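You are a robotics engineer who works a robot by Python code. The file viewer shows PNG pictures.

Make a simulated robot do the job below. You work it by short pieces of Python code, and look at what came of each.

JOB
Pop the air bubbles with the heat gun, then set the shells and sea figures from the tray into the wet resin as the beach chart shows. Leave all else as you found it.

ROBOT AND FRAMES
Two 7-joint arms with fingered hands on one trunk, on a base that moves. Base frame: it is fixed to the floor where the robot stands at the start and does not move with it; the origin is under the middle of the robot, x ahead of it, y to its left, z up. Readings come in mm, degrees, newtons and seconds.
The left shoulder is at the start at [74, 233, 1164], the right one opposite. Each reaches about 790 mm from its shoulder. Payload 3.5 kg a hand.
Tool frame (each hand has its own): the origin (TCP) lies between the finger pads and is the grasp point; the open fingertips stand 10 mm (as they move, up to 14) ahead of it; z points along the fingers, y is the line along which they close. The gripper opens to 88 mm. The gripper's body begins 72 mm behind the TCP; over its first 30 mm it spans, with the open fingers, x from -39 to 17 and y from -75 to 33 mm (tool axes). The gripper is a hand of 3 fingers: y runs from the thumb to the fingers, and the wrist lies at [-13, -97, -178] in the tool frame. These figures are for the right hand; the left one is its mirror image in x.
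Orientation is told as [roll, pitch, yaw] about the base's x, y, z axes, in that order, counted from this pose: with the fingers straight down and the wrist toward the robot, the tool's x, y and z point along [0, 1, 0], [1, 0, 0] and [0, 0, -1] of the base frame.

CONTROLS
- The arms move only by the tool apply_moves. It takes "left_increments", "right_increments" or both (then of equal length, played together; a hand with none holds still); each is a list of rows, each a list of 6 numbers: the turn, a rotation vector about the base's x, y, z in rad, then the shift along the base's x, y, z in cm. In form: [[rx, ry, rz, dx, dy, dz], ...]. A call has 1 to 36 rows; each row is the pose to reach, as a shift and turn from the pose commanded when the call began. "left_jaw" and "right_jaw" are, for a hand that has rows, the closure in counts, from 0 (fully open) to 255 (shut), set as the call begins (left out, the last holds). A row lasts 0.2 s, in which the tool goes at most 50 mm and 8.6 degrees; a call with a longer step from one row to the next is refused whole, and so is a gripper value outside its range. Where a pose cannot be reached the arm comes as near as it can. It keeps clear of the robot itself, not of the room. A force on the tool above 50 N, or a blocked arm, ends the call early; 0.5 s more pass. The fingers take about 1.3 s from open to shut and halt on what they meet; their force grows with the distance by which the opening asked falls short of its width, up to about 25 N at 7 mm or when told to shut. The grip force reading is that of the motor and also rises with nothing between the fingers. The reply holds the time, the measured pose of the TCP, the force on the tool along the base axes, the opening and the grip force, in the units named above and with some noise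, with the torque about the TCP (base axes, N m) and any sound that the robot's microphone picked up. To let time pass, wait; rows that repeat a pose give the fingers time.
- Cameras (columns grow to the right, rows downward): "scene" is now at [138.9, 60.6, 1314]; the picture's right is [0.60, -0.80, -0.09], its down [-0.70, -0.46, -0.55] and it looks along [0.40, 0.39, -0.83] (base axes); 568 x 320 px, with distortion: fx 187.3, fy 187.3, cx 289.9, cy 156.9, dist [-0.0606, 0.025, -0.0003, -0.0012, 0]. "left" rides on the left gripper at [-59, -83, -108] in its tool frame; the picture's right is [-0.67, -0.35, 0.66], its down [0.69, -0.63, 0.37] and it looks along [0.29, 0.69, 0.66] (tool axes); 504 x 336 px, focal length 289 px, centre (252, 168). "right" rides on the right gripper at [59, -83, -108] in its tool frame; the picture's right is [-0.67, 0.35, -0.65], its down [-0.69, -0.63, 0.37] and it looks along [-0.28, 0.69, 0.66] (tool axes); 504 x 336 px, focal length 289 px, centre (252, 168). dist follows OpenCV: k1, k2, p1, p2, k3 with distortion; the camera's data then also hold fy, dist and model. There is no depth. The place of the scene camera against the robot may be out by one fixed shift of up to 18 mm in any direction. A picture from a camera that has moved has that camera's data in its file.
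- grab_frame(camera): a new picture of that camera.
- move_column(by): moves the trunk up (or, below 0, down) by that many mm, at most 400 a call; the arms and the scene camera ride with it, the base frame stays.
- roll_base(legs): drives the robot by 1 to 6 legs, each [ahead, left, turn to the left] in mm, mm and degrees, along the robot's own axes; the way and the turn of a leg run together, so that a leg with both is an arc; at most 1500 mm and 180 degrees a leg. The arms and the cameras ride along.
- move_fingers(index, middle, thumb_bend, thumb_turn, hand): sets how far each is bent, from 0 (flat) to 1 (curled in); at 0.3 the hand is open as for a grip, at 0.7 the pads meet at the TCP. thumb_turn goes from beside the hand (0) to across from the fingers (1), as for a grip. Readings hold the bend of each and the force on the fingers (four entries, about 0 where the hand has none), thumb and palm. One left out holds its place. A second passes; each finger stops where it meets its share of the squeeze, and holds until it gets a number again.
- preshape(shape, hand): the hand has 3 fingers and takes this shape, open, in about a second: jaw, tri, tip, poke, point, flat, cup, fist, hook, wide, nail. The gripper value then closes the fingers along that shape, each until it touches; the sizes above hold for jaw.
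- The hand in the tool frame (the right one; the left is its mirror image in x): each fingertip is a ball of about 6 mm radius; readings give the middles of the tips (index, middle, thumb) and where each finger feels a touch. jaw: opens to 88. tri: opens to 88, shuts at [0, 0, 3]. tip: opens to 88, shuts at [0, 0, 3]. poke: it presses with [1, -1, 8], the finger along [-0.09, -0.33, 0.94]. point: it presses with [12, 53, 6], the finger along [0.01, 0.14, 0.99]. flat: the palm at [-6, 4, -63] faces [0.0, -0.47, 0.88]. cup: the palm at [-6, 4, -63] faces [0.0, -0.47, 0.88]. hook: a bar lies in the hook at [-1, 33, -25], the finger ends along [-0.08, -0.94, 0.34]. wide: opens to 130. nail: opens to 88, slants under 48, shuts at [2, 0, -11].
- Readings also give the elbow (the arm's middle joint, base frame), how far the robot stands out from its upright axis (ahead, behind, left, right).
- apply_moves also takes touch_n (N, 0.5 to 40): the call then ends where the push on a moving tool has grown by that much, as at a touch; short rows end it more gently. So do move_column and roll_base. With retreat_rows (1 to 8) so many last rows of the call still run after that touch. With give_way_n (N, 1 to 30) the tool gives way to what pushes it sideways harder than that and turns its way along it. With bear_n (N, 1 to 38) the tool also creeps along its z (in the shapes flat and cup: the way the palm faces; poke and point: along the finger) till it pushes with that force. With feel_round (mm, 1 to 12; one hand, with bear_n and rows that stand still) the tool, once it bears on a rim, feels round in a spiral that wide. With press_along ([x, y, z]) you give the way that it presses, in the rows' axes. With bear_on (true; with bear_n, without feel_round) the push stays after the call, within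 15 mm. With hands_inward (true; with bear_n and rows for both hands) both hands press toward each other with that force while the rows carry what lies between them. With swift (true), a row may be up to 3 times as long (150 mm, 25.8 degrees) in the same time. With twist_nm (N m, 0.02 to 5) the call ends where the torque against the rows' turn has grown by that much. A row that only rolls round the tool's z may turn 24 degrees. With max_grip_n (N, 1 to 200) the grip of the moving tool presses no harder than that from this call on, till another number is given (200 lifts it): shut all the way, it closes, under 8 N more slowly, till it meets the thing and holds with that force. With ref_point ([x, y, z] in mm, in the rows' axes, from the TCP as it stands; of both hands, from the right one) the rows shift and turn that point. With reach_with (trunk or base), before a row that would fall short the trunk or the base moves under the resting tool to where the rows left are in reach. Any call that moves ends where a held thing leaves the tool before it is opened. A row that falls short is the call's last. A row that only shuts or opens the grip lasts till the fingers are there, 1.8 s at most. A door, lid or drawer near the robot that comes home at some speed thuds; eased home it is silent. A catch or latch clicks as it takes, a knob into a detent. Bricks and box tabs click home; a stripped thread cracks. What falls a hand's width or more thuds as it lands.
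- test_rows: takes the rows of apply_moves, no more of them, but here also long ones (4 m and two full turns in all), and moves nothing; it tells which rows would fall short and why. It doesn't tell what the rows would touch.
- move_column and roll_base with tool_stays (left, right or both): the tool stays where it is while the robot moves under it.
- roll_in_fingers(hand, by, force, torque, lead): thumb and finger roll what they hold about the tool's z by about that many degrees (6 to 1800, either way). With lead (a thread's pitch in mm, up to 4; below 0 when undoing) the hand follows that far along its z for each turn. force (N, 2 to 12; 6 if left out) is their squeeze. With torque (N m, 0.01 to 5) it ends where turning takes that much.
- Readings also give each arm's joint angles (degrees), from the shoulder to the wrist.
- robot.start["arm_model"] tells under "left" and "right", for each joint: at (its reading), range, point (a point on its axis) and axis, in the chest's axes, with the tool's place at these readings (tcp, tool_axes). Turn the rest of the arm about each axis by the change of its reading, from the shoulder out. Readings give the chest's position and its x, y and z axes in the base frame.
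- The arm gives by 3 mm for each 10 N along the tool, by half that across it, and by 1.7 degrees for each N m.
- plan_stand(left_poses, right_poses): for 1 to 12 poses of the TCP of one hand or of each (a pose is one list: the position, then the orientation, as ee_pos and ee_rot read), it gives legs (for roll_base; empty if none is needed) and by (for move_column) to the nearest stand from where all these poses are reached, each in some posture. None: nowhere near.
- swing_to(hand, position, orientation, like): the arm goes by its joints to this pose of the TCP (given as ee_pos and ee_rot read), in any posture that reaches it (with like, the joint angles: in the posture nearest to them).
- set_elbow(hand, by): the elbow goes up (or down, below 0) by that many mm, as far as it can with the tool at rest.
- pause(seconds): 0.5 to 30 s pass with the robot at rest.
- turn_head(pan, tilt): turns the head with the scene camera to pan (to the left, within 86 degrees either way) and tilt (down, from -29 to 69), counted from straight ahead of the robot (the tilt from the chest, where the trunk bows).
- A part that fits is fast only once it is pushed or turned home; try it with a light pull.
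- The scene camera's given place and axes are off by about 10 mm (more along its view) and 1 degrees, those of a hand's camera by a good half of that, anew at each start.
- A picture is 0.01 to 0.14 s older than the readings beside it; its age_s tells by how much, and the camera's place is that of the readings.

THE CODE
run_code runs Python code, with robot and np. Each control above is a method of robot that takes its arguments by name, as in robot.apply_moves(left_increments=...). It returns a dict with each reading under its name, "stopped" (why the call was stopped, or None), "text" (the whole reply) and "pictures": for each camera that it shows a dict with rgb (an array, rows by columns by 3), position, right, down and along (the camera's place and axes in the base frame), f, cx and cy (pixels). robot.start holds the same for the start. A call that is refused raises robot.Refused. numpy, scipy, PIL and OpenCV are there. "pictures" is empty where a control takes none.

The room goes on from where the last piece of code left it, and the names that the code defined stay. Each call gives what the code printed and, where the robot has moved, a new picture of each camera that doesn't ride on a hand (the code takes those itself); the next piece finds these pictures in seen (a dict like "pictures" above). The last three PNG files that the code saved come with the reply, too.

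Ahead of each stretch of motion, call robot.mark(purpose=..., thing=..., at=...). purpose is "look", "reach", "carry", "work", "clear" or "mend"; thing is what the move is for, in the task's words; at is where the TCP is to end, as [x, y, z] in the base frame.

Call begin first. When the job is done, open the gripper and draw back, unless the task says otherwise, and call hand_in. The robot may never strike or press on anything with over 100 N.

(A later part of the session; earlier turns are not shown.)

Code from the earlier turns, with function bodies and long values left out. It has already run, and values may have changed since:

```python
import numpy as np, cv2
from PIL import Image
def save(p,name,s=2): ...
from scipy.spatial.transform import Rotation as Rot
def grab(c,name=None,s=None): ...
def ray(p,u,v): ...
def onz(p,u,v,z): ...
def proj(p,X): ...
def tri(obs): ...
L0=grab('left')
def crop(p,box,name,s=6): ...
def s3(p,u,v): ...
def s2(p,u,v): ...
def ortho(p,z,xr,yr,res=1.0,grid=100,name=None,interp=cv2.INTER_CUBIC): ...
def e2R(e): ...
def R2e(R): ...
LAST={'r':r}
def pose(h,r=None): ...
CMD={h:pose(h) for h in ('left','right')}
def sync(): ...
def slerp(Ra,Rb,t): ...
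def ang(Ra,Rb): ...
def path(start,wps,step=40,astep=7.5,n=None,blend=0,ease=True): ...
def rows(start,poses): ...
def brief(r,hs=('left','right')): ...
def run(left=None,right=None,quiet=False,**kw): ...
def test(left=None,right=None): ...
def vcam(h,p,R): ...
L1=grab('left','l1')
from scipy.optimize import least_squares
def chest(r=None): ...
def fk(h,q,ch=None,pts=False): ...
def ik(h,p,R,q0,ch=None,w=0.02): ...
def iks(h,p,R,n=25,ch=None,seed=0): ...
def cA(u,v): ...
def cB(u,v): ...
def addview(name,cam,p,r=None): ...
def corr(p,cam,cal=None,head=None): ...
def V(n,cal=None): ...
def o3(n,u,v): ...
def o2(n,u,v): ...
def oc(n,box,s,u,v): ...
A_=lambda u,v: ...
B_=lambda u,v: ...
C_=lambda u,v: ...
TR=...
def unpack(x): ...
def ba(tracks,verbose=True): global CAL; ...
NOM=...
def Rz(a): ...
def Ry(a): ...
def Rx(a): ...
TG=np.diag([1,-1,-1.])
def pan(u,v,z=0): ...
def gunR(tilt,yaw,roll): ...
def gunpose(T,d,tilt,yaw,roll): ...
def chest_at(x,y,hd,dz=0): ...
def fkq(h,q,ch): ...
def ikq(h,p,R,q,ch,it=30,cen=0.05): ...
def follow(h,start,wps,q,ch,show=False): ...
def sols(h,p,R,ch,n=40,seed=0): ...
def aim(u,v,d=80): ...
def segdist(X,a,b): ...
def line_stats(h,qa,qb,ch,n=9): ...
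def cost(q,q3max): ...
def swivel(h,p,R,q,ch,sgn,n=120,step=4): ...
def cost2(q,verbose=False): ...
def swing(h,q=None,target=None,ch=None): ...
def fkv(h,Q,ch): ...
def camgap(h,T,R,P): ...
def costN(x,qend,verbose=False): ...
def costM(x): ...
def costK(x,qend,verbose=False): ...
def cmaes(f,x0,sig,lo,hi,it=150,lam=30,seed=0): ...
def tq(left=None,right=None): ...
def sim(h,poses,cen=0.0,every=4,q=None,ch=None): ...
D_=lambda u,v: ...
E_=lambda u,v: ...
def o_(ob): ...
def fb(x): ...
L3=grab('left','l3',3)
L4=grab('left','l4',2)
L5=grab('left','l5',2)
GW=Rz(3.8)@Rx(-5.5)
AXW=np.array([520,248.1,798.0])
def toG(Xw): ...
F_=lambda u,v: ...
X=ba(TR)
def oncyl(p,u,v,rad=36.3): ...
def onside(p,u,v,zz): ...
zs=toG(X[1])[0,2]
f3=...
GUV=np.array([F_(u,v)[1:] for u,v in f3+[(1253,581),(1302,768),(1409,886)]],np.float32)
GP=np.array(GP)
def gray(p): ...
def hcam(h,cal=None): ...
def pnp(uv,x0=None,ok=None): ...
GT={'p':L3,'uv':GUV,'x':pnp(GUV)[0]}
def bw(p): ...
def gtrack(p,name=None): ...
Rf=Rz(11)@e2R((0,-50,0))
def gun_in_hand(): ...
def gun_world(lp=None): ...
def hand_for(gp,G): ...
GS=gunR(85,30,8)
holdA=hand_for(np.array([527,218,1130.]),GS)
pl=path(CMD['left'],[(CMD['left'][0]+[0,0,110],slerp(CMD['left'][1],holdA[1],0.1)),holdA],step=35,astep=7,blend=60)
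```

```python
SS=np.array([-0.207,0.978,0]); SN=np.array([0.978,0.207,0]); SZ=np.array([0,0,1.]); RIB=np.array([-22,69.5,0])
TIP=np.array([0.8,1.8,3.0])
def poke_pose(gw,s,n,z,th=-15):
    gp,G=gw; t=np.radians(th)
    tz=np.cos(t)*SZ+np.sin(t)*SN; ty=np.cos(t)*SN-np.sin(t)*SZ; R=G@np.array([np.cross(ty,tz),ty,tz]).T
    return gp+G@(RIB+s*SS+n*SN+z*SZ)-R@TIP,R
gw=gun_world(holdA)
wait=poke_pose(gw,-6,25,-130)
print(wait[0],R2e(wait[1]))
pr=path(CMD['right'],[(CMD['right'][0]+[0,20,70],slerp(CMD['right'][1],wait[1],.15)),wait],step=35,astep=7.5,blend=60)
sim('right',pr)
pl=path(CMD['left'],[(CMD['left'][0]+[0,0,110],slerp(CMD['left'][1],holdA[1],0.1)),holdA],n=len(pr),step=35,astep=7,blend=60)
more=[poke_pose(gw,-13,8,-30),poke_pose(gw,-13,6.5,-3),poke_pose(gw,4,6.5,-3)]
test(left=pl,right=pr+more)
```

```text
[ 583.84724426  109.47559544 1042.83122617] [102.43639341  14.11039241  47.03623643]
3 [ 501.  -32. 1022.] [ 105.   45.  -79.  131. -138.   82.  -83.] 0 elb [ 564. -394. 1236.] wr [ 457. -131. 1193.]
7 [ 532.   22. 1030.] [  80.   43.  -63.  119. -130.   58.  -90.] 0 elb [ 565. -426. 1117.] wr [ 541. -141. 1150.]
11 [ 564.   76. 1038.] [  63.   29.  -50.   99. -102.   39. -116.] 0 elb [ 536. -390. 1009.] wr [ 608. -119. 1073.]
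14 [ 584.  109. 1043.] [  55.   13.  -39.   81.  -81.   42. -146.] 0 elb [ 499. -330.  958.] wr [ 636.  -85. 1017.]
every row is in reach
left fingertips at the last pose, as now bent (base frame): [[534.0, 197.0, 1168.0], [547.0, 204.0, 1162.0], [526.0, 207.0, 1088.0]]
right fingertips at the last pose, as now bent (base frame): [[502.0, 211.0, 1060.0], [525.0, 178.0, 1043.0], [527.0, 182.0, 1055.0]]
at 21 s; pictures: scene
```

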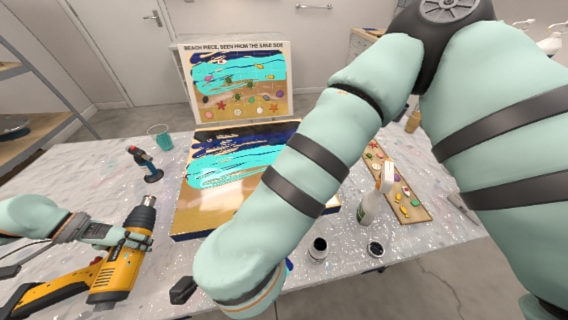

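```python
SPH=[((2,7,-12),7),((4,16,-30),8),((5,24,-48),8),((6,22,-65),11),((-9,12,-26),9),((-9,-2,-28),8),((12,-20,-25),10),((12,-35,-48),14),((5,-30,-75),22),((59,-83,-108),28),((0,-20,-100),35)]
SPC=np.array([s for s,_ in SPH],float); SPR=np.array([r_ for _,r_ in SPH])
FD=np.array([-0.09,-0.33,0.94]); FD/=np.linalg.norm(FD)
def gun_clear(Pg):
    dx=np.maximum(0,np.maximum(-125-Pg[:,0],Pg[:,0]-140)); d1=np.hypot(dx,np.maximum(0,np.hypot(Pg[:,1],Pg[:,2])-36.3))
    q=Pg-RIB; s=q@SS; n=q@SN; z=q[:,2]
    d2=np.linalg.norm(np.stack([np.maximum(0,np.abs(s-35)-75),np.maximum(0,np.abs(n+34)-25),np.maximum(0,np.abs(z)-18)],1),axis=1)
    d3=segdist(Pg,np.array([2,39,-15.]),np.array([0,47,12.]))-8
    return np.minimum(np.minimum(d1,d2),d3)
def fingerR(al,be,ph):
    d=np.cos(np.radians(be))*(np.cos(np.radians(al))*SZ-np.sin(np.radians(al))*SN)+np.sin(np.radians(be))*SS
    y=SN-d*(SN@d); y/=np.linalg.norm(y); A=np.array([np.cross(y,d),y,d]).T@Rz(ph)
    yt=np.array([0,1,0.])-FD*FD[1]; yt/=np.linalg.norm(yt); B=np.array([np.cross(yt,FD),yt,FD]).T
    return A@B.T
def poke2(gw,s,n,z,F):
    gp,G=gw; R=G@F; return gp+G@(RIB+s*SS+n*SN+z*SZ)-R@TIP,R
for al in (10,20,30):
    row=[]
    for ph in range(-180,180,30):
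        F=fingerR(al,0,ph); m=1e9
        for s in (-13,4,25,9):
            p,R=poke2((np.zeros(3),np.eye(3)),s,6.5,-3,F); m=min(m,(gun_clear(p+SPC@R.T)-SPR).min())
        row.append((ph,int(m)))
    print(al,row)
ch1=chest_at(228,-234,11); ride=np.array([73,-88,0.])
print(chest()[0]+ride,ch1[0])
qr=np.array(LAST['r']['right_joint angles']); ql=np.array(LAST['r']['left_joint angles'])
startR=(CMD['right'][0]+ride,CMD['right'][1]); startL=(CMD['left'][0]+ride,CMD['left'][1])
for tilt,yaw,roll in [(85,30,5),(60,20,5),(30,10,5),(10,0,5),(10,-20,5),(85,10,-10)]:
    gw=(np.array([600,110,1150.]),gunR(tilt,yaw,roll))
    o=follow('left',startL,[hand_for(*gw)],ql,ch1); print((tilt,yaw,roll),'left',o[0][0].round(),round(o[0][1]))
    for ph in (-90,-60,-30,0,60,90,150,180):
        F=fingerR(25,0,ph); w_=poke2(gw,-13,6.5,-3,F); q=qr; zmin=1e9; em=0
        for p,R in path(startR,[w_],step=60,astep=12,ease=False):
            q,e,P=ikq('right',p,R,q,ch1,it=10,cen=0); zmin=min(zmin,P[3][2]); em=max(em,e)
        if em<2: print('    ph',ph,'rot',round(ang(startR[1],w_[1])),q.round(),'elb',P[3].round(),'min',round(zmin),'wr',P[5].round())
```

```text
10 [(-180, 0), (-150, 2), (-120, 5), (-90, 2), (-60, -1), (-30, 0), (0, 0), (30, -4), (60, -9), (90, -10), (120, -8), (150, -1)]
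20 [(-180, 0), (-150, 1), (-120, 4), (-90, 5), (-60, 1), (-30, 4), (0, 4), (30, -1), (60, -8), (90, -13), (120, -18), (150, -3)]
30 [(-180, 0), (-150, 0), (-120, 4), (-90, 6), (-60, 4), (-30, 6), (0, 6), (30, 0), (60, -8), (90, -14), (120, -28), (150, -3)]
[ 244.2 -230.2 1147.7] [ 246.83091924 -229.72841008 1147.        ]
(85, 30, 5) left [ 31.  91. -38. 108.  21.  78.  36.] 0
    ph 0 rot 102 [  69.   13.  -59.   95. -152.   20.  -48.] elb [ 606. -383. 1011.] min 1011 wr [ 601. -102. 1071.]
    ph 60 rot 92 [  84.    1.  -37.   70. -122.   92.  -85.] elb [ 602. -304. 1081.] min 1081 wr [ 671.  -51. 1200.]
    ph 90 rot 98 [ 111.  -12.  -46.   13. -108.  124. -114.] elb [ 541. -216. 1191.] min 1161 wr [ 718.    8. 1218.]
(60, 20, 5) left [ 35.  94. -45. 109.  27.  75.  60.] 0
    ph 60 rot 112 [  82.   -2.  -32.   72. -122.  100.  -63.] elb [ 593. -296. 1067.] min 1067 wr [ 663.  -53. 1203.]
    ph 90 rot 122 [ 101.   -9.  -38.   28. -104.  124.  -85.] elb [ 568. -240. 1151.] min 1151 wr [ 7.230e+02 -1.000e+00  1.189e+03]
(30, 10, 5) left [ 44. 100. -55. 112.  29.  68.  93.] 0
    ph 0 rot 121 [  97.   16.  -66.  108. -155.   61.   21.] elb [ 634. -348. 1154.] min 1129 wr [ 509.  -93. 1191.]
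    ph 60 rot 139 [  76.   -9.  -24.   74. -120.  101.  -37.] elb [ 570. -281. 1039.] min 1039 wr [ 660.  -57. 1194.]
    ph 90 rot 152 [ 84. -11. -24.  46. -98. 112. -47.] elb [ 568. -259. 1075.] min 1075 wr [ 710.  -19. 1145.]
(10, 0, 5) left [ 60. 101. -69. 109.  18.  68. 122.] 0
    ph -60 rot 126 [ 153.   -5. -101.   98. -163.   93.   62.] elb [ 451. -217. 1339.] min 1290 wr [ 381.  -19. 1143.]
    ph -30 rot 130 [ 132.   10.  -86.  105. -161.   76.   60.] elb [ 559. -282. 1309.] min 1237 wr [ 425.  -52. 1202.]
    ph 0 rot 137 [  98.   10.  -58.  103. -150.   72.   31.] elb [ 623. -321. 1157.] min 1130 wr [ 497.  -74. 1231.]
    ph 60 rot 160 [  70.  -14.  -20.   79. -120.   91.  -13.] elb [ 547. -274. 1010.] min 1010 wr [ 643.  -65. 1181.]
    ph 90 rot 174 [ 70. -15. -19.  62. -92.  92. -20.] elb [ 541. -266. 1013.] min 1013 wr [ 679.  -36. 1116.]
(10, -20, 5) left [ 73.  91. -80.  94.  -3.  92. 126.] 0
    ph -60 rot 134 [ 149.  -19.  -95.   71. -160.  112.   39.] elb [ 427. -176. 1282.] min 1282 wr [ 350.   64. 1143.]
    ph -30 rot 141 [ 138.   -4.  -84.   87. -157.   95.   56.] elb [ 504. -223. 1299.] min 1274 wr [ 380.   18. 1202.]
    ph 0 rot 150 [ 119.    6.  -72.   96. -155.   77.   62.] elb [ 583. -276. 1249.] min 1189 wr [ 440.  -27. 1231.]
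    ph 60 rot 173 [  66.  -12.  -30.   92. -134.   70.   17.] elb [ 542. -283.  994.] min 994 wr [ 581.  -69. 1181.]
(85, 10, -10) left [ 40.  76. -43.  95.   8.  99.  41.] 0
    ph 60 rot 91 [  93.    6.  -46.   80. -132.   97.  -56.] elb [ 615. -309. 1127.] min 1127 wr [ 612.  -47. 1243.]
    ph 90 rot 104 [ 103.   -3.  -42.   46. -121.  118.  -71.] elb [ 584. -259. 1166.] min 1166 wr [ 6.770e+02 -1.000e+00  1.253e+03]
at 21 s; pictures: none, as the robot has not moved
```

```python
FK_=fingerR(25,0,-5)
gwA=(np.array([600,60,1200.])-ride,gunR(40,10,5))
holdA=hand_for(*gwA)
wait=poke2(gwA,-10,35,-120,FK_)
pr=path(CMD['right'],[(CMD['right'][0]+[0,10,110],slerp(CMD['right'][1],wait[1],.25)),wait],step=35,astep=7.5,blend=80)
o=sim('right',pr)
pl=path(CMD['left'],[(CMD['left'][0]+[0,0,130],slerp(CMD['left'][1],holdA[1],0.15)),holdA],n=len(pr),step=35,astep=7,blend=80)
sim('left',pl)
for p,R in pl[::3]:
    gp,G=gun_world((p,R)); print('foot',(gp+G@[-100,185,0]).round(),'nozzle',(gp+G@[142,0,0]).round())
more=[poke2(gwA,-13,8,-30,FK_),poke2(gwA,-13,6.5,-3,FK_),poke2(gwA,4,6.5,-3,FK_)]
s=tq(left=pl+[pl[-1]]*3,right=pr+more); print(s)
if s.startswith('every'):
    robot.mark(purpose='carry',thing='heat gun',at=list(map(float,holdA[0])))
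    r=run(left=pl,right=pr)
    L6=grab('left'); gtrack(L6,'a.png'); R3=grab('right','r3'); addview('R3','right',R3); S4=grab('scene','s4')
```

```text
3 [ 490.  -60. 1038.] [ 109.   45.  -76.  135. -136.   97.  -76.] 0 elb [ 559. -390. 1256.] wr [ 431. -136. 1217.]
7 [ 491.  -36. 1083.] [  94.   48.  -58.  135. -134.   91.  -61.] 0 elb [ 566. -428. 1194.] wr [ 457. -166. 1235.]
11 [ 494.   -8. 1110.] [  83.   47.  -52.  137. -141.   78.  -34.] 0 elb [ 565. -439. 1142.] wr [ 462. -180. 1213.]
15 [ 496.   21. 1137.] [  80.   43.  -56.  139. -161.   68.    3.] 0 elb [ 565. -425. 1115.] wr [ 447. -171. 1181.]
16 [ 496.   24. 1140.] [  78.   41.  -56.  139. -163.   69.    6.] 5 elb [ 565. -419. 1106.] wr [ 444. -169. 1178.]
3 [521. 243. 935.] [ 60.  85. -66.  89. -54.  86.  65.] 0 elb [ 255.  393. 1157.] wr [ 530.  391. 1074.]
7 [ 523.  212. 1031.] [ 59.  88. -62.  89. -34.  90.  75.] 0 elb [ 243.  396. 1167.] wr [ 523.  401. 1104.]
11 [ 525.  176. 1111.] [ 55.  93. -58.  99.  -6.  79.  86.] 0 elb [ 221.  399. 1177.] wr [ 499.  377. 1110.]
15 [ 527.  140. 1190.] [ 52.  98. -54. 116.  31.  62.  87.] 0 elb [ 196.  399. 1196.] wr [ 463.  320. 1123.]
16 [ 527.  136. 1200.] [ 51.  99. -53. 118.  36.  60.  86.] 0 elb [ 194.  398. 1199.] wr [ 458.  311. 1126.]
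foot [408. 423. 814.] nozzle [662. 262. 864.]
foot [392. 403. 890.] nozzle [662. 272. 945.]
foot [368. 346. 944.] nozzle [658. 265. 992.]
foot [347. 278. 996.] nozzle [ 649.  244. 1020.]
foot [ 331.  207. 1062.] nozzle [ 636.  213. 1050.]
foot [ 323.  139. 1143.] nozzle [ 620.  172. 1085.]
right hand would fall short: row 18, 19, 20 (row 18: joint 5 at its end (1 is at the shoulder); short by 88.0 mm and 0.0 degrees; another posture of the arm reaches the last pose; with reach_with the robot looks for a place from which the rows are in reach)
at 21 s; pictures: scene
```

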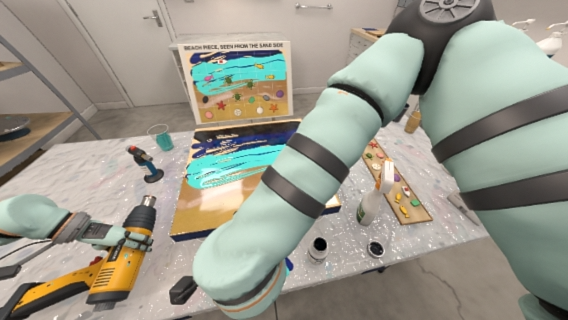

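```python
def fclear(F):
    m=1e9
    for s in (-13,4,25,9):
        p,R=poke2((np.zeros(3),np.eye(3)),s,6.5,-4,F); m=min(m,(gun_clear(p+SPC@R.T)-SPR).min())
    return m
FS=[]
for al in (20,30,40):
    for be in (-10,0,10):
        for ph in (-30,-15,0,15,30):
            F=fingerR(al,be,ph); c=fclear(F)
            if c>3.5: FS.append((al,be,ph,round(c,1),F))
print([f[:4] for f in FS])
cand=[]
for pos in [(600,60,1180),(660,60,1180),(660,120,1180)]:
  for tilt,yaw,roll in [(40,10,5),(40,30,5),(60,30,5),(60,10,-5),(80,30,0),(80,15,-10),(60,30,-10)]:
    gw=(np.array(pos,float),gunR(tilt,yaw,roll))
    for al,be,ph,c,F in FS:
        if be!=0 and ph<15: continue
        if al==40: continue
        w_=poke2(gw,-13,6.5,-3,F); q=qr; zmin=1e9; em=0; m5=0
        for p,R in path(startR,[w_],step=90,astep=18,ease=False):
            q,e,P=ikq('right',p,R,q,ch1,it=8,cen=0); zmin=min(zmin,P[3][2]); em=max(em,e); m5=min(m5,q[4])
        if em<2 and zmin>1090 and m5>-150: cand.append((m5,pos,(tilt,yaw,roll),(al,be,ph,c),q.round(),P[3].round()))
for c in sorted(cand,key=lambda c:-c[0])[:20]: print(round(c[0]),*c[1:])
```

```text
[(20, -10, -15, np.float64(5.1)), (20, -10, 0, np.float64(6.2)), (20, -10, 15, np.float64(6.5)), (20, -10, 30, np.float64(5.0)), (20, 0, -30, np.float64(5.3)), (20, 0, -15, np.float64(5.6)), (20, 0, 0, np.float64(5.2)), (20, 0, 15, np.float64(4.0)), (20, 10, -30, np.float64(5.2)), (20, 10, -15, np.float64(4.9)), (30, -10, -30, np.float64(6.3)), (30, -10, -15, np.float64(8.3)), (30, -10, 0, np.float64(9.4)), (30, -10, 15, np.float64(9.4)), (30, -10, 30, np.float64(7.8)), (30, 0, -30, np.float64(7.0)), (30, 0, -15, np.float64(7.1)), (30, 0, 0, np.float64(7.1)), (30, 0, 15, np.float64(6.6)), (30, 10, -30, np.float64(4.4)), (30, 10, -15, np.float64(4.4)), (30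, 10, 0, np.float64(4.4)), (40, -10, -30, np.float64(8.8)), (40, -10, -15, np.float64(9.0)), (40, -10, 0, np.float64(9.0)), (40, -10, 15, np.float64(9.0)), (40, -10, 30, np.float64(9.0)), (40, 0, -30, np.float64(6.4)), (40, 0, -15, np.float64(6.4)), (40, 0, 0, np.float64(6.5)), (40, 0, 15, np.float64(6.4)), (40, 10, -30, np.float64(3.7)), (40, 10, -15, np.float64(3.8)), (40, 10, 0, np.float64(3.8))]
-138 (660, 120, 1180) (60, 30, -10) (20, 0, 15, np.float64(4.0)) [  86.    9.  -38.   77. -125.   83.  -82.] [ 623. -335. 1102.]
-138 (660, 120, 1180) (60, 30, -10) (20, -10, 30, np.float64(5.0)) [  86.    6.  -35.   75. -125.   89.  -74.] [ 618. -326. 1098.]
-140 (660, 60, 1180) (40, 10, 5) (20, 0, 15, np.float64(4.0)) [  83.   18.  -45.  105. -140.   77.  -18.] [ 637. -383. 1096.]
-140 (660, 120, 1180) (40, 10, 5) (20, 0, 15, np.float64(4.0)) [  88.    9.  -46.   91. -140.   73.  -19.] [ 623. -332. 1108.]
-140 (660, 120, 1180) (60, 10, -5) (20, -10, 30, np.float64(5.0)) [  87.   11.  -48.   91. -139.   73.  -28.] [ 627. -342. 1105.]
-140 (660, 60, 1180) (60, 10, -5) (20, -10, 30, np.float64(5.0)) [  83.   20.  -46.  104. -139.   77.  -26.] [ 640. -395. 1094.]
-141 (660, 60, 1180) (60, 10, -5) (20, 0, 15, np.float64(4.0)) [  87.   24.  -52.  106. -141.   72.  -31.] [ 646. -404. 1121.]
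-141 (660, 120, 1180) (80, 15, -10) (20, -10, 30, np.float64(5.0)) [  89.   15.  -54.   91. -141.   65.  -40.] [ 634. -359. 1116.]
-141 (660, 120, 1180) (60, 10, -5) (20, 0, 15, np.float64(4.0)) [  91.   14.  -53.   92. -141.   69.  -33.] [ 633. -349. 1129.]
-141 (660, 60, 1180) (80, 15, -10) (20, -10, 30, np.float64(5.0)) [  84.   25.  -52.  104. -140.   67.  -39.] [ 645. -415. 1109.]
-142 (600, 60, 1180) (80, 15, -10) (30, 0, 15, np.float64(6.6)) [  84.   26.  -55.  112. -142.   60.  -46.] [ 645. -419. 1104.]
-143 (600, 60, 1180) (60, 10, -5) (20, -10, 30, np.float64(5.0)) [  87.   21.  -52.  113. -143.   77.  -11.] [ 642. -388. 1116.]
-144 (660, 60, 1180) (80, 15, -10) (20, 0, 15, np.float64(4.0)) [  90.   29.  -59.  106. -144.   61.  -41.] [ 650. -424. 1139.]
-144 (660, 120, 1180) (80, 15, -10) (20, 0, 15, np.float64(4.0)) [  93.   19.  -60.   93. -144.   59.  -42.] [ 639. -366. 1143.]
-144 (600, 60, 1180) (40, 10, 5) (20, 0, 15, np.float64(4.0)) [  88.   18.  -51.  113. -144.   77.   -3.] [ 640. -375. 1119.]
-145 (600, 60, 1180) (60, 10, -5) (20, 0, 15, np.float64(4.0)) [  93.   24.  -58.  115. -145.   73.  -16.] [ 646. -394. 1151.]
-146 (600, 60, 1180) (80, 15, -10) (20, -10, 30, np.float64(5.0)) [  90.   27.  -59.  114. -146.   67.  -22.] [ 648. -410. 1140.]
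-148 (660, 120, 1180) (40, 10, 5) (20, -10, 15, np.float64(6.5)) [  93.   14.  -57.   97. -148.   65.    8.] [ 631. -342. 1138.]
-148 (660, 60, 1180) (40, 10, 5) (20, -10, 15, np.float64(6.5)) [  89.   23.  -55.  110. -148.   69.    8.] [ 645. -396. 1129.]
-149 (660, 120, 1180) (60, 10, -5) (30, -10, 15, np.float64(9.4)) [  84.   16.  -56.   97. -149.   52.  -17.] [ 632. -368. 1091.]
at 21 s; pictures: none, as the robot has not moved
```

```python
FK_=fingerR(20,-5,20); print(fclear(FK_))
gwA=(np.array([635,70,1200.])-ride,gunR(45,10,-3))
holdA=hand_for(*gwA)
wait=poke2(gwA,-10,35,-100,FK_)
pr=path(CMD['right'],[(CMD['right'][0]+[0,20,110],slerp(CMD['right'][1],wait[1],.25)),wait],step=35,astep=7.5,blend=80)
more=[poke2(gwA,-13,8,-30,FK_),poke2(gwA,-13,6.5,-3,FK_),poke2(gwA,4,6.5,-3,FK_)]
o=sim('right',pr+more)
pl=path(CMD['left'],[(CMD['left'][0]+[0,0,130],slerp(CMD['left'][1],holdA[1],0.15)),holdA],n=len(pr),step=35,astep=7,blend=80)
s=tq(left=pl+[pl[-1]]*3,right=pr+more); print(s)
if s.startswith('every') and min(P[3][2] for q,e,P in o)>1085:
    robot.mark(purpose='carry',thing='heat gun',at=list(map(float,holdA[0])))
    r=run(left=pl,right=pr)
    L6=grab('left'); gtrack(L6,'a.png'); R3=grab('right','r3'); addview('R3','right',R3); S4=grab('scene','s4')
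```

```text
5.119701018818425
3 [ 491.  -52. 1038.] [ 108.   41.  -73.  129. -134.  104.  -81.] 0 elb [ 563. -369. 1249.] wr [ 439. -111. 1225.]
7 [ 506.  -22. 1085.] [  95.   41.  -55.  122. -129.  104.  -73.] 0 elb [ 572. -390. 1190.] wr [ 489. -124. 1260.]
11 [ 525.   11. 1115.] [  84.   36.  -43.  117. -129.   98.  -56.] 0 elb [ 572. -387. 1129.] wr [ 524. -134. 1257.]
15 [ 544.   43. 1144.] [  75.   29.  -36.  116. -132.   88.  -34.] 0 elb [ 564. -370. 1078.] wr [ 538. -135. 1241.]
19 [ 499.  137. 1161.] [  87.   17.  -46.  107. -138.   81.  -18.] 0 elb [ 562. -287. 1115.] wr [ 491.  -44. 1251.]
every row is in reach
at 21 s; pictures: scene
```

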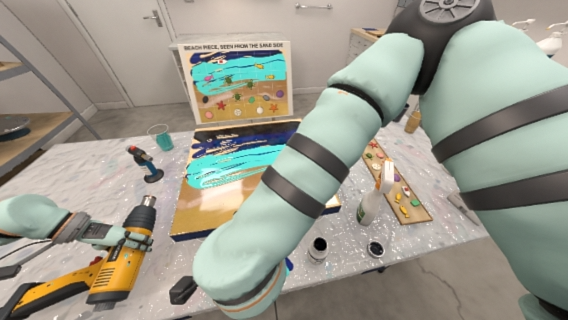

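```python
b0=onz(*o_(o3('S2',1098,655)),760); print('bottle base',b0)
print('neck',tri([o_(D_(400,35)),o_(o3('S2',1143,560))]),'trigger tip',tri([o_(D_(388,95)),o_(o3('S2',1135,548))]))
for z in (960,980,1000,1020): print(z,onz(*o_(o3('S2',1160,530)),z).round(),onz(*o_(o3('S2',1163,480)),z).round())
wait=poke2(gwA,-10,25,-60,FK_)
pr=path(CMD['right'],[(CMD['right'][0]+[0,40,120],slerp(CMD['right'][1],wait[1],.25)),wait],step=35,astep=7.5,blend=80)
o=sim('right',pr+more)
pl=path(CMD['left'],[(CMD['left'][0]+[0,0,130],slerp(CMD['left'][1],holdA[1],0.15)),holdA],n=len(pr)-3,step=35,astep=7,blend=80)
pl=pl+[pl[-1]]*3
cl=[]
for (pL,RL),(p,R) in zip(pl,pr):
    gp,G=gun_world((pL,RL)); cl.append(int((gun_clear((p+np.vstack([SPC,TIP])@R.T-gp)@G)-np.r_[SPR,6]).min()))
print(cl)
s=tq(left=pl,right=pr); print(s)
if s.startswith('every') and min(cl)>15:
    robot.mark(purpose='carry',thing='heat gun',at=list(map(float,holdA[0])))
    r=run(left=pl,right=pr)
    L6=grab('left'); gtrack(L6,'a.png'); R3=grab('right','r3'); addview('R3','right',R3); S4=grab('scene','s4')
```

```text
bottle base [ 636.1756651  -422.49676927  760.        ]
neck (array([ 638.75284367, -410.33889187,  931.74075022]), [1.0, 1.0]) trigger tip (array([ 677.80028243, -422.4112475 ,  911.34972806]), [6.5, 6.5])
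960 [ 652. -420.  960.] [ 715. -449.  960.]
980 [ 635. -405.  980.] [ 695. -432.  980.]
1000 [ 619. -391. 1000.] [ 675. -416. 1000.]
1020 [ 602. -376. 1020.] [ 655. -400. 1020.]
3 [ 491.  -36. 1046.] [ 109.   38.  -72.  125. -134.  105.  -82.] 0 elb [ 562. -353. 1251.] wr [ 438.  -95. 1233.]
7 [ 502.    3. 1094.] [  98.   36.  -56.  117. -130.  105.  -73.] 0 elb [ 573. -362. 1196.] wr [ 485.  -98. 1269.]
11 [ 516.   42. 1123.] [  87.   31.  -45.  113. -131.   98.  -55.] 0 elb [ 574. -354. 1137.] wr [ 516. -103. 1265.]
15 [ 531.   81. 1151.] [  80.   24.  -39.  112. -135.   87.  -30.] 0 elb [ 566. -335. 1091.] wr [ 524.  -98. 1248.]
19 [ 499.  137. 1161.] [  87.   17.  -45.  107. -139.   82.  -18.] 0 elb [ 561. -286. 1112.] wr [ 491.  -44. 1251.]
[286, 272, 253, 230, 205, 182, 160, 140, 125, 112, 102, 94, 81, 68, 56, 44, 37]
every row is in reach
t 25.5 stopped None
left [562.4, 144.7, 1201.1] [-98.2, -44.8, 12.2] F [0.3, 0.5, -7.7] T [0.18, -0.53, -0.05] w 71.4 g 25.0 ff [19.3, 9.6, 0.0, 0.0, 37.1, 0.1] 
   q [48.5, 91.4, -48.7, 114.1, 41.7, 58.6, 76.3] elb [215.1, 397.6, 1169.9]
right [532.0, 83.7, 1153.4] [89.5, 75.9, 8.4] F [0.1, -0.3, 0.0] T [-0.01, -0.02, 0.02] w 0.0 g 0.1 ff [0.0, 0.1, 0.0, 0.0, 0.0, 0.1] 
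   q [89.7, 33.8, -51.6, 112.9, -122.6, 68.1, -14.4] elb [572.0, -367.9, 1154.0]
  >> left_touch: [[-3.6, 34.0, -18.1], [8.6, 34.2, 3.6], [0.5, -37.3, -18.1]]
  >> left joints allow a turn about the tool's z of: [340.0, -60.0]
  >> right joints allow a turn about the tool's z of: [330.0, -40.0]
gun in hand [-50.6  -8.8  19.4] [ 12.1 -52.4  11.1] rms 29.07
at 26 s; pictures: scene, a.png, r3.png, s4.png
```

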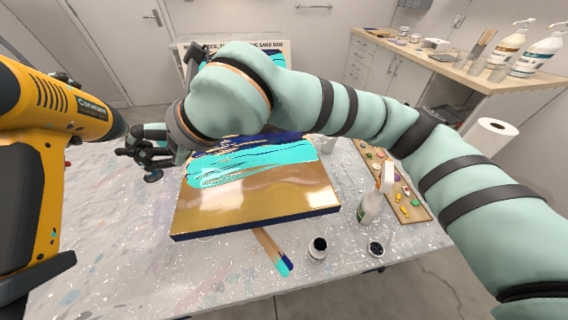

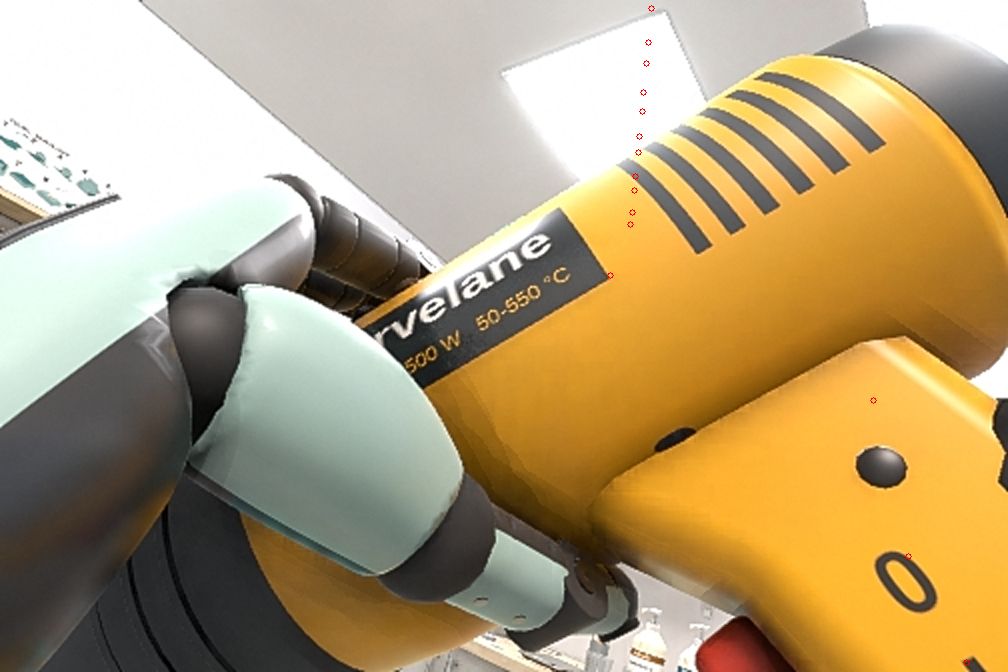

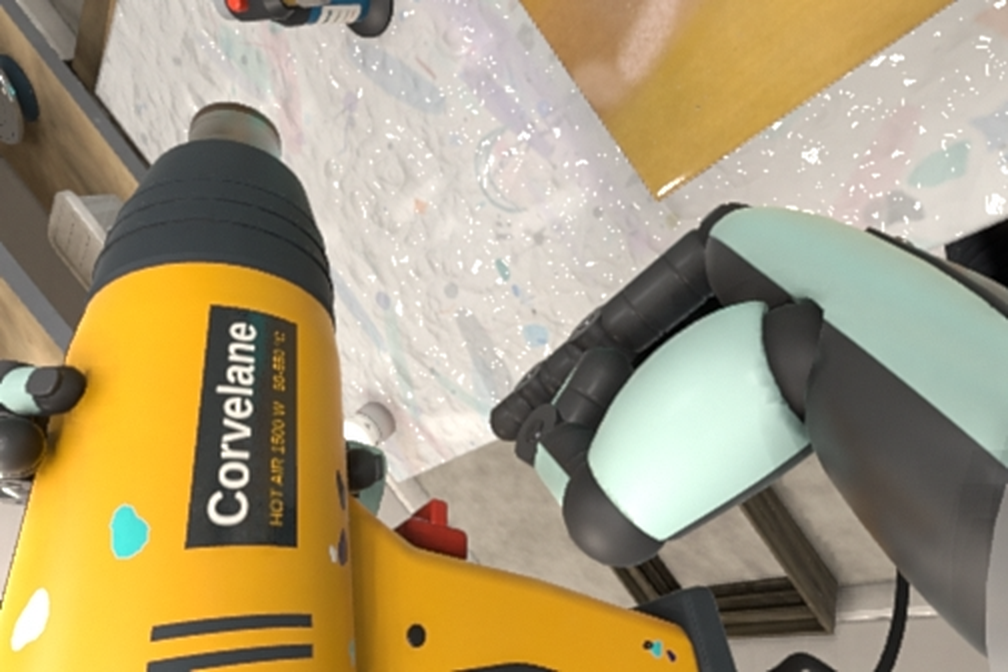

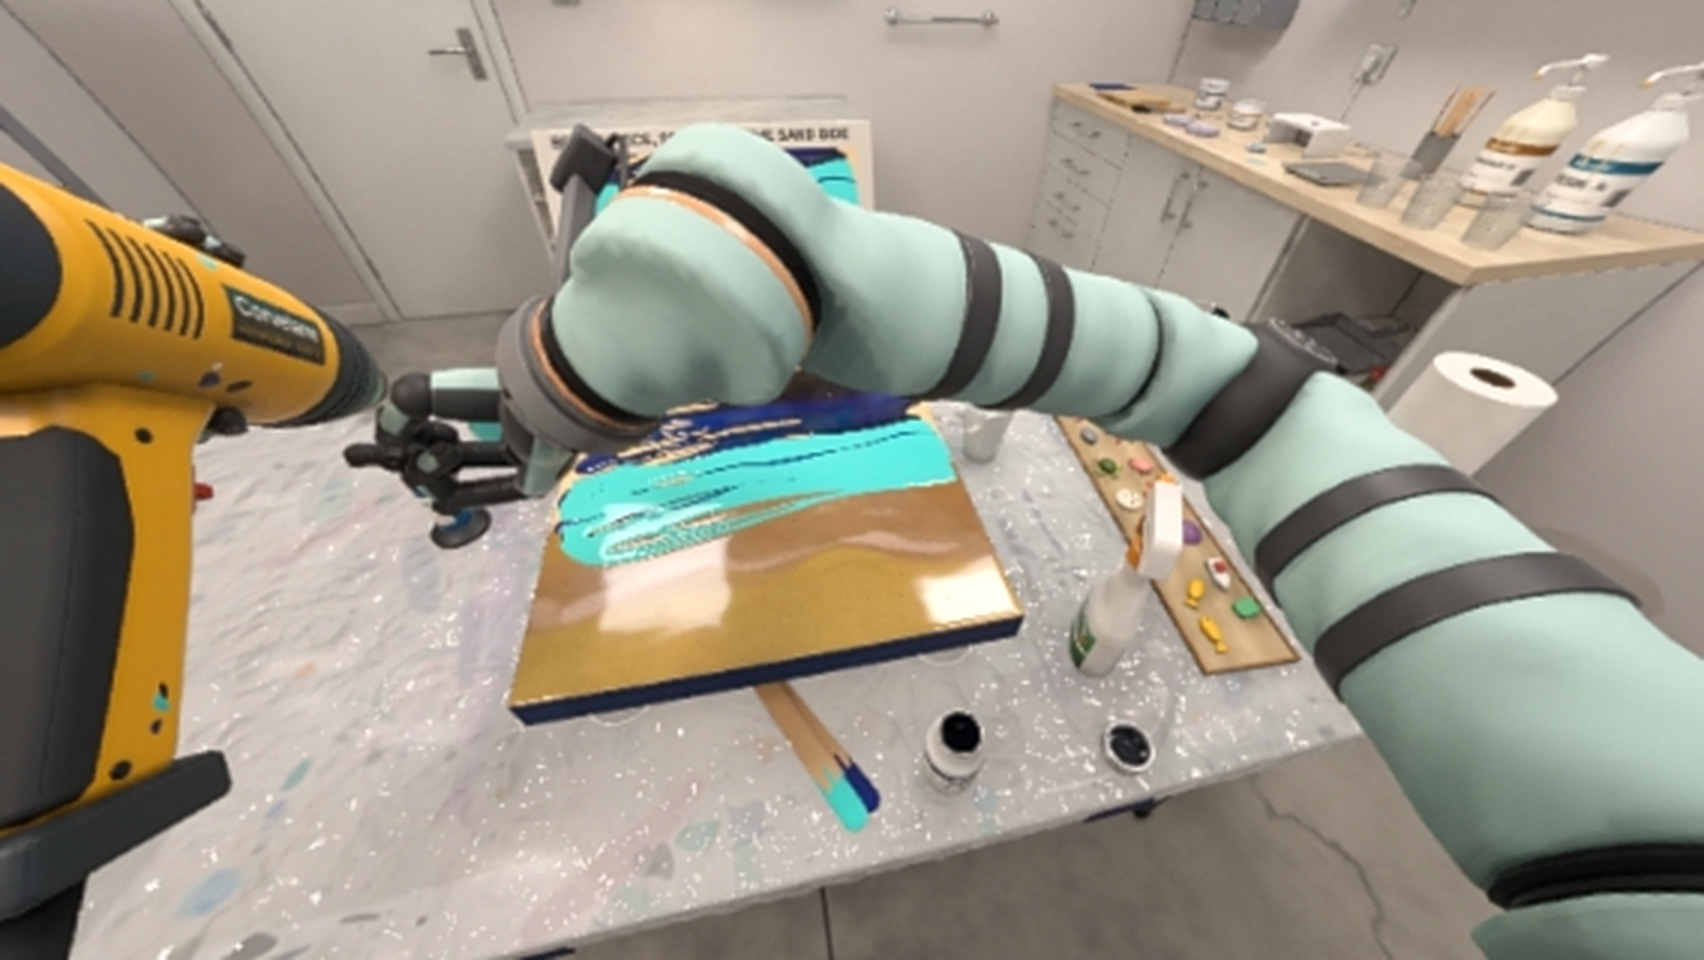

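```python
uv=np.array([o2('',u,v)[1:] for u,v in [(610,275),(697,254),(711,245),(731,235),(745,227),(765,215),(779,207),(800,194),(814,186),(835,174),(850,166),(870,153),(885,146),(882,467),(905,582),(969,660)]])
x,e=pnp(uv); GT.update(p=L6,uv=uv,x=x); print(x[:3].round(1),np.degrees(x[3:]).round(1),e)
def gtrack(p,name=None):
    # coarse search over the pivot, then optical flow
    c=hcam('left'); x0=GT['x']; best=None; b0=bw(GT['p']).astype(np.float32); b1=bw(p).astype(np.float32)
    def uvof(x): return proj(c,GP@(Rot.from_rotvec(x[3:]).as_matrix()@TG).T+x[:3])
    u0=uvof(x0); ins=(u0[:,0]<497)&(u0[:,1]<329)&(u0[:,1]>6)
    A=np.array([cv2.getRectSubPix(b0,(15,15),tuple(map(float,u))) for u in u0[ins]])
    for dy in np.arange(-14,14.1,0.7):
        for dx in np.arange(-4,4.1,1):
            x=x0.copy(); x[3:]=(Rot.from_euler('xy',[dx,dy],degrees=True)*Rot.from_rotvec(x0[3:])).as_rotvec(); u=uvof(x)
            B=np.array([cv2.getRectSubPix(b1,(15,15),tuple(map(float,w_))) for w_ in u[ins]]); sc=np.mean((A-B)**2)
            if best is None or sc<best[0]: best=(sc,x,u)
    uv,st,er=cv2.calcOpticalFlowPyrLK(bw(GT['p']),bw(p),u0.astype(np.float32).reshape(-1,1,2),best[2].astype(np.float32).reshape(-1,1,2),winSize=(17,17),maxLevel=1,flags=cv2.OPTFLOW_USE_INITIAL_FLOW)
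    uv=uv.reshape(-1,2); x,e=pnp(uv,best[1],(st.ravel()>0)&ins); uv2=uvof(x)
    print('gun in hand',x[:3].round(1),np.degrees(x[3:]).round(1),'rms',round(e,2))
    if e<1.5: GT.update(p=p,uv=uv2,x=x)
    else: print('TRACK FAILED')
    if name:
        im=cv2.resize(p['rgb'],None,fx=2,fy=2,interpolation=cv2.INTER_CUBIC)
        for u,v in uv2: cv2.circle(im,(int(2*u+1),int(2*v+1)),3,(255,0,0),1)
        Image.fromarray(im).save(name)
gw=gun_world(); gp,G=gw; print(gp,G.round(2),'foot',gp+G@[-100,185,0])
pts=np.array([[-20.2,58.9,-7.5],[-24.6,79.7,-7.5],[-13,68,-7],[-14.5,73.4,-7],[-55.1,50.3,-17.9],[142,0,0],[-38,11,-35],[24.6,11,-35],[-38,-11,-35],[24.6,-11,-35]])
im=cv2.resize(R3['rgb'],None,fx=3,fy=3,interpolation=cv2.INTER_CUBIC)
tp,tR=pose('right')
for u,v in proj(V('R3'),np.vstack([pts@G.T+gp,tp+tR@TIP])): cv2.circle(im,(int(3*u+1.5),int(3*v+1.5)),4,(0,255,0),1)
Image.fromarray(im).save('a.png')
```

```text
[  1.8  -1.5 -10.9] [ 1.6 16.7  3.7] 0.42357836620154504
[ 561.41322351  155.28089607 1197.70699218] [[ 0.7  -0.65 -0.3 ]
 [ 0.3  -0.11  0.95]
 [-0.65 -0.75  0.12]] foot [ 371.0123514   104.28320189 1124.41481602]
at 26 s; pictures: a.png
```

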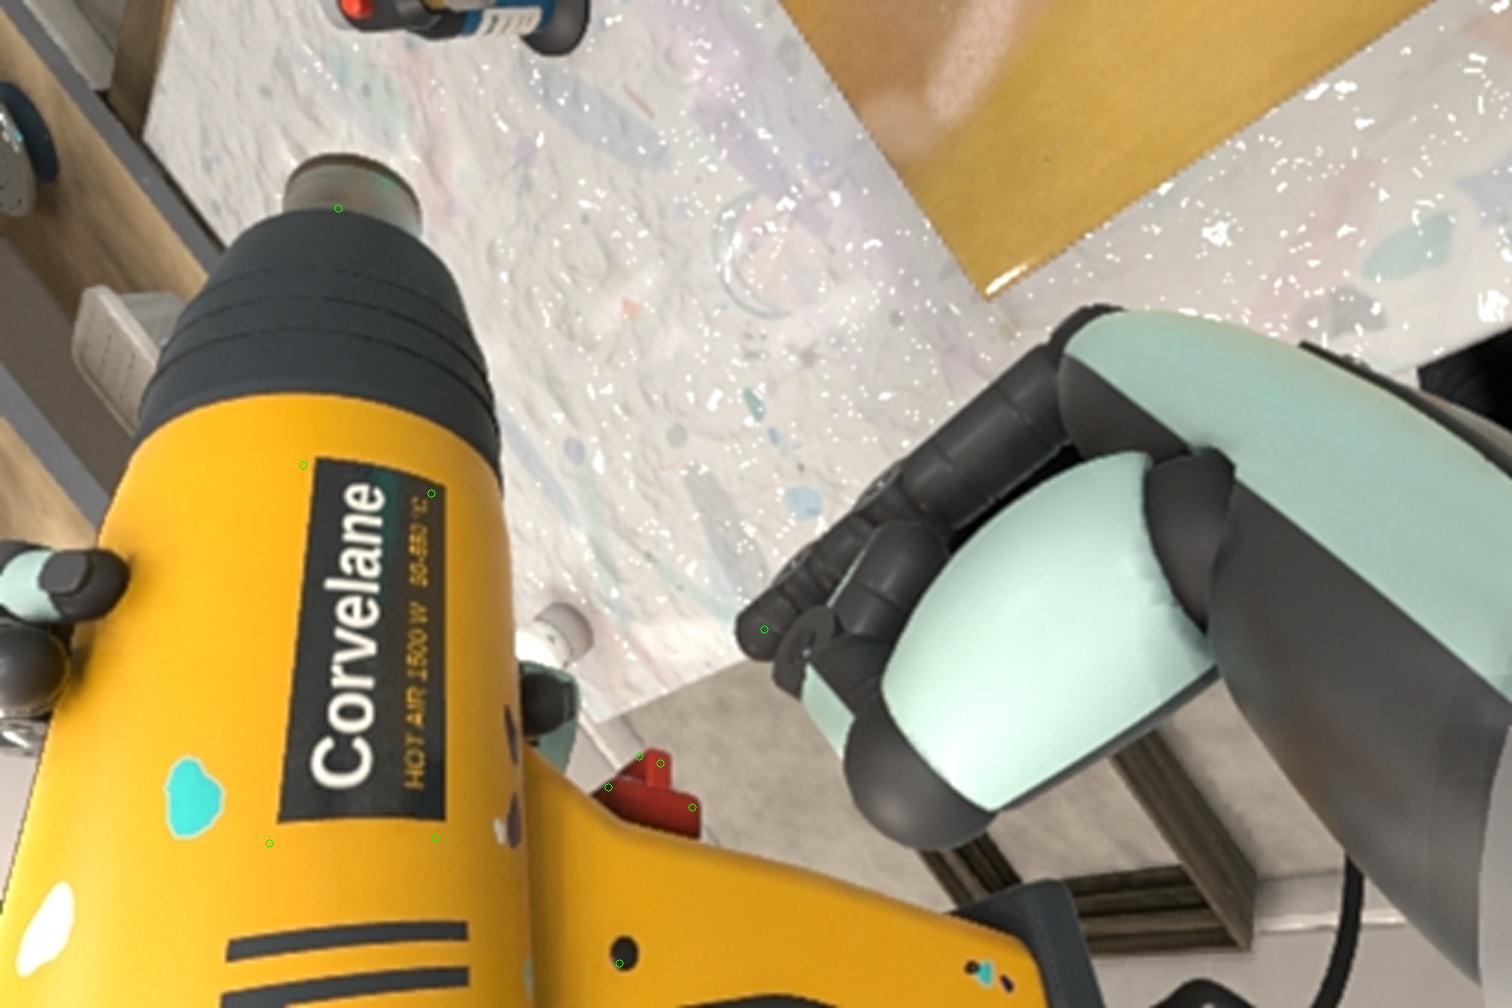

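```python
robot.mark(purpose='carry',thing='heat gun',at=list(map(float,holdA[0]+ride)))
b_before=np.array(LAST['r']['robot x, y, heading'])
def ride_cmd(pre_meas):
    for h in ('left','right'):
        p0,R0_=pre_meas[h]; p1,R1_=pose(h); dR=R1_@R0_.T
        CMD[h]=(p1+dR@(CMD[h][0]-p0),dR@CMD[h][1])
pm={h:pose(h) for h in ('left','right')}
r=robot.roll_base(legs=[[52,-100,0]]); LAST['r']=r; ride_cmd(pm); brief(r); print(r['robot x, y, heading'])
robot.mark(purpose='look',thing='resin panel and heat gun',at=list(map(float,CMD['left'][0])))
r=robot.turn_head(pan=18,tilt=48); LAST['r']=r
L6=grab('left'); gtrack(L6); R4=grab('right','r4',3); addview('R4','right',R4); S5=grab('scene','s5'); addview('S5','scene',S5)
```

```text
t 27.8 stopped None
left [632.0, 57.2, 1202.8] [-98.3, -44.8, 12.3] F [0.3, 1.4, -7.8] T [0.14, -0.52, -0.08] w 70.6 g 24.7 ff [15.4, 9.7, 0.1, 0.0, 35.8, 0.0] 
   q [48.4, 91.6, -48.6, 114.1, 41.6, 59.0, 76.2] elb [282.2, 310.6, 1165.5]
right [598.6, -5.0, 1153.7] [89.5, 75.9, 8.5] F [0.0, -0.5, 1.3] T [0.01, 0.02, 0.0] w 0.0 g 0.1 ff [0.0, 0.0, 0.0, 0.0, 0.0, 0.0] 
   q [89.8, 33.7, -51.7, 112.9, -122.6, 68.1, -14.3] elb [643.5, -450.2, 1152.8]
  >> left_touch: [[-4.8, 34.3, -16.4], [10.3, 33.8, 3.3], [0.9, -36.7, -18.5]]
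[224.0, -238.7, 10.8]
gun in hand [  1.5  -1.1 -11. ] [ 1.4 17.6  3.7] rms 0.07
at 30 s; pictures: scene, r4.png, s5.png
```

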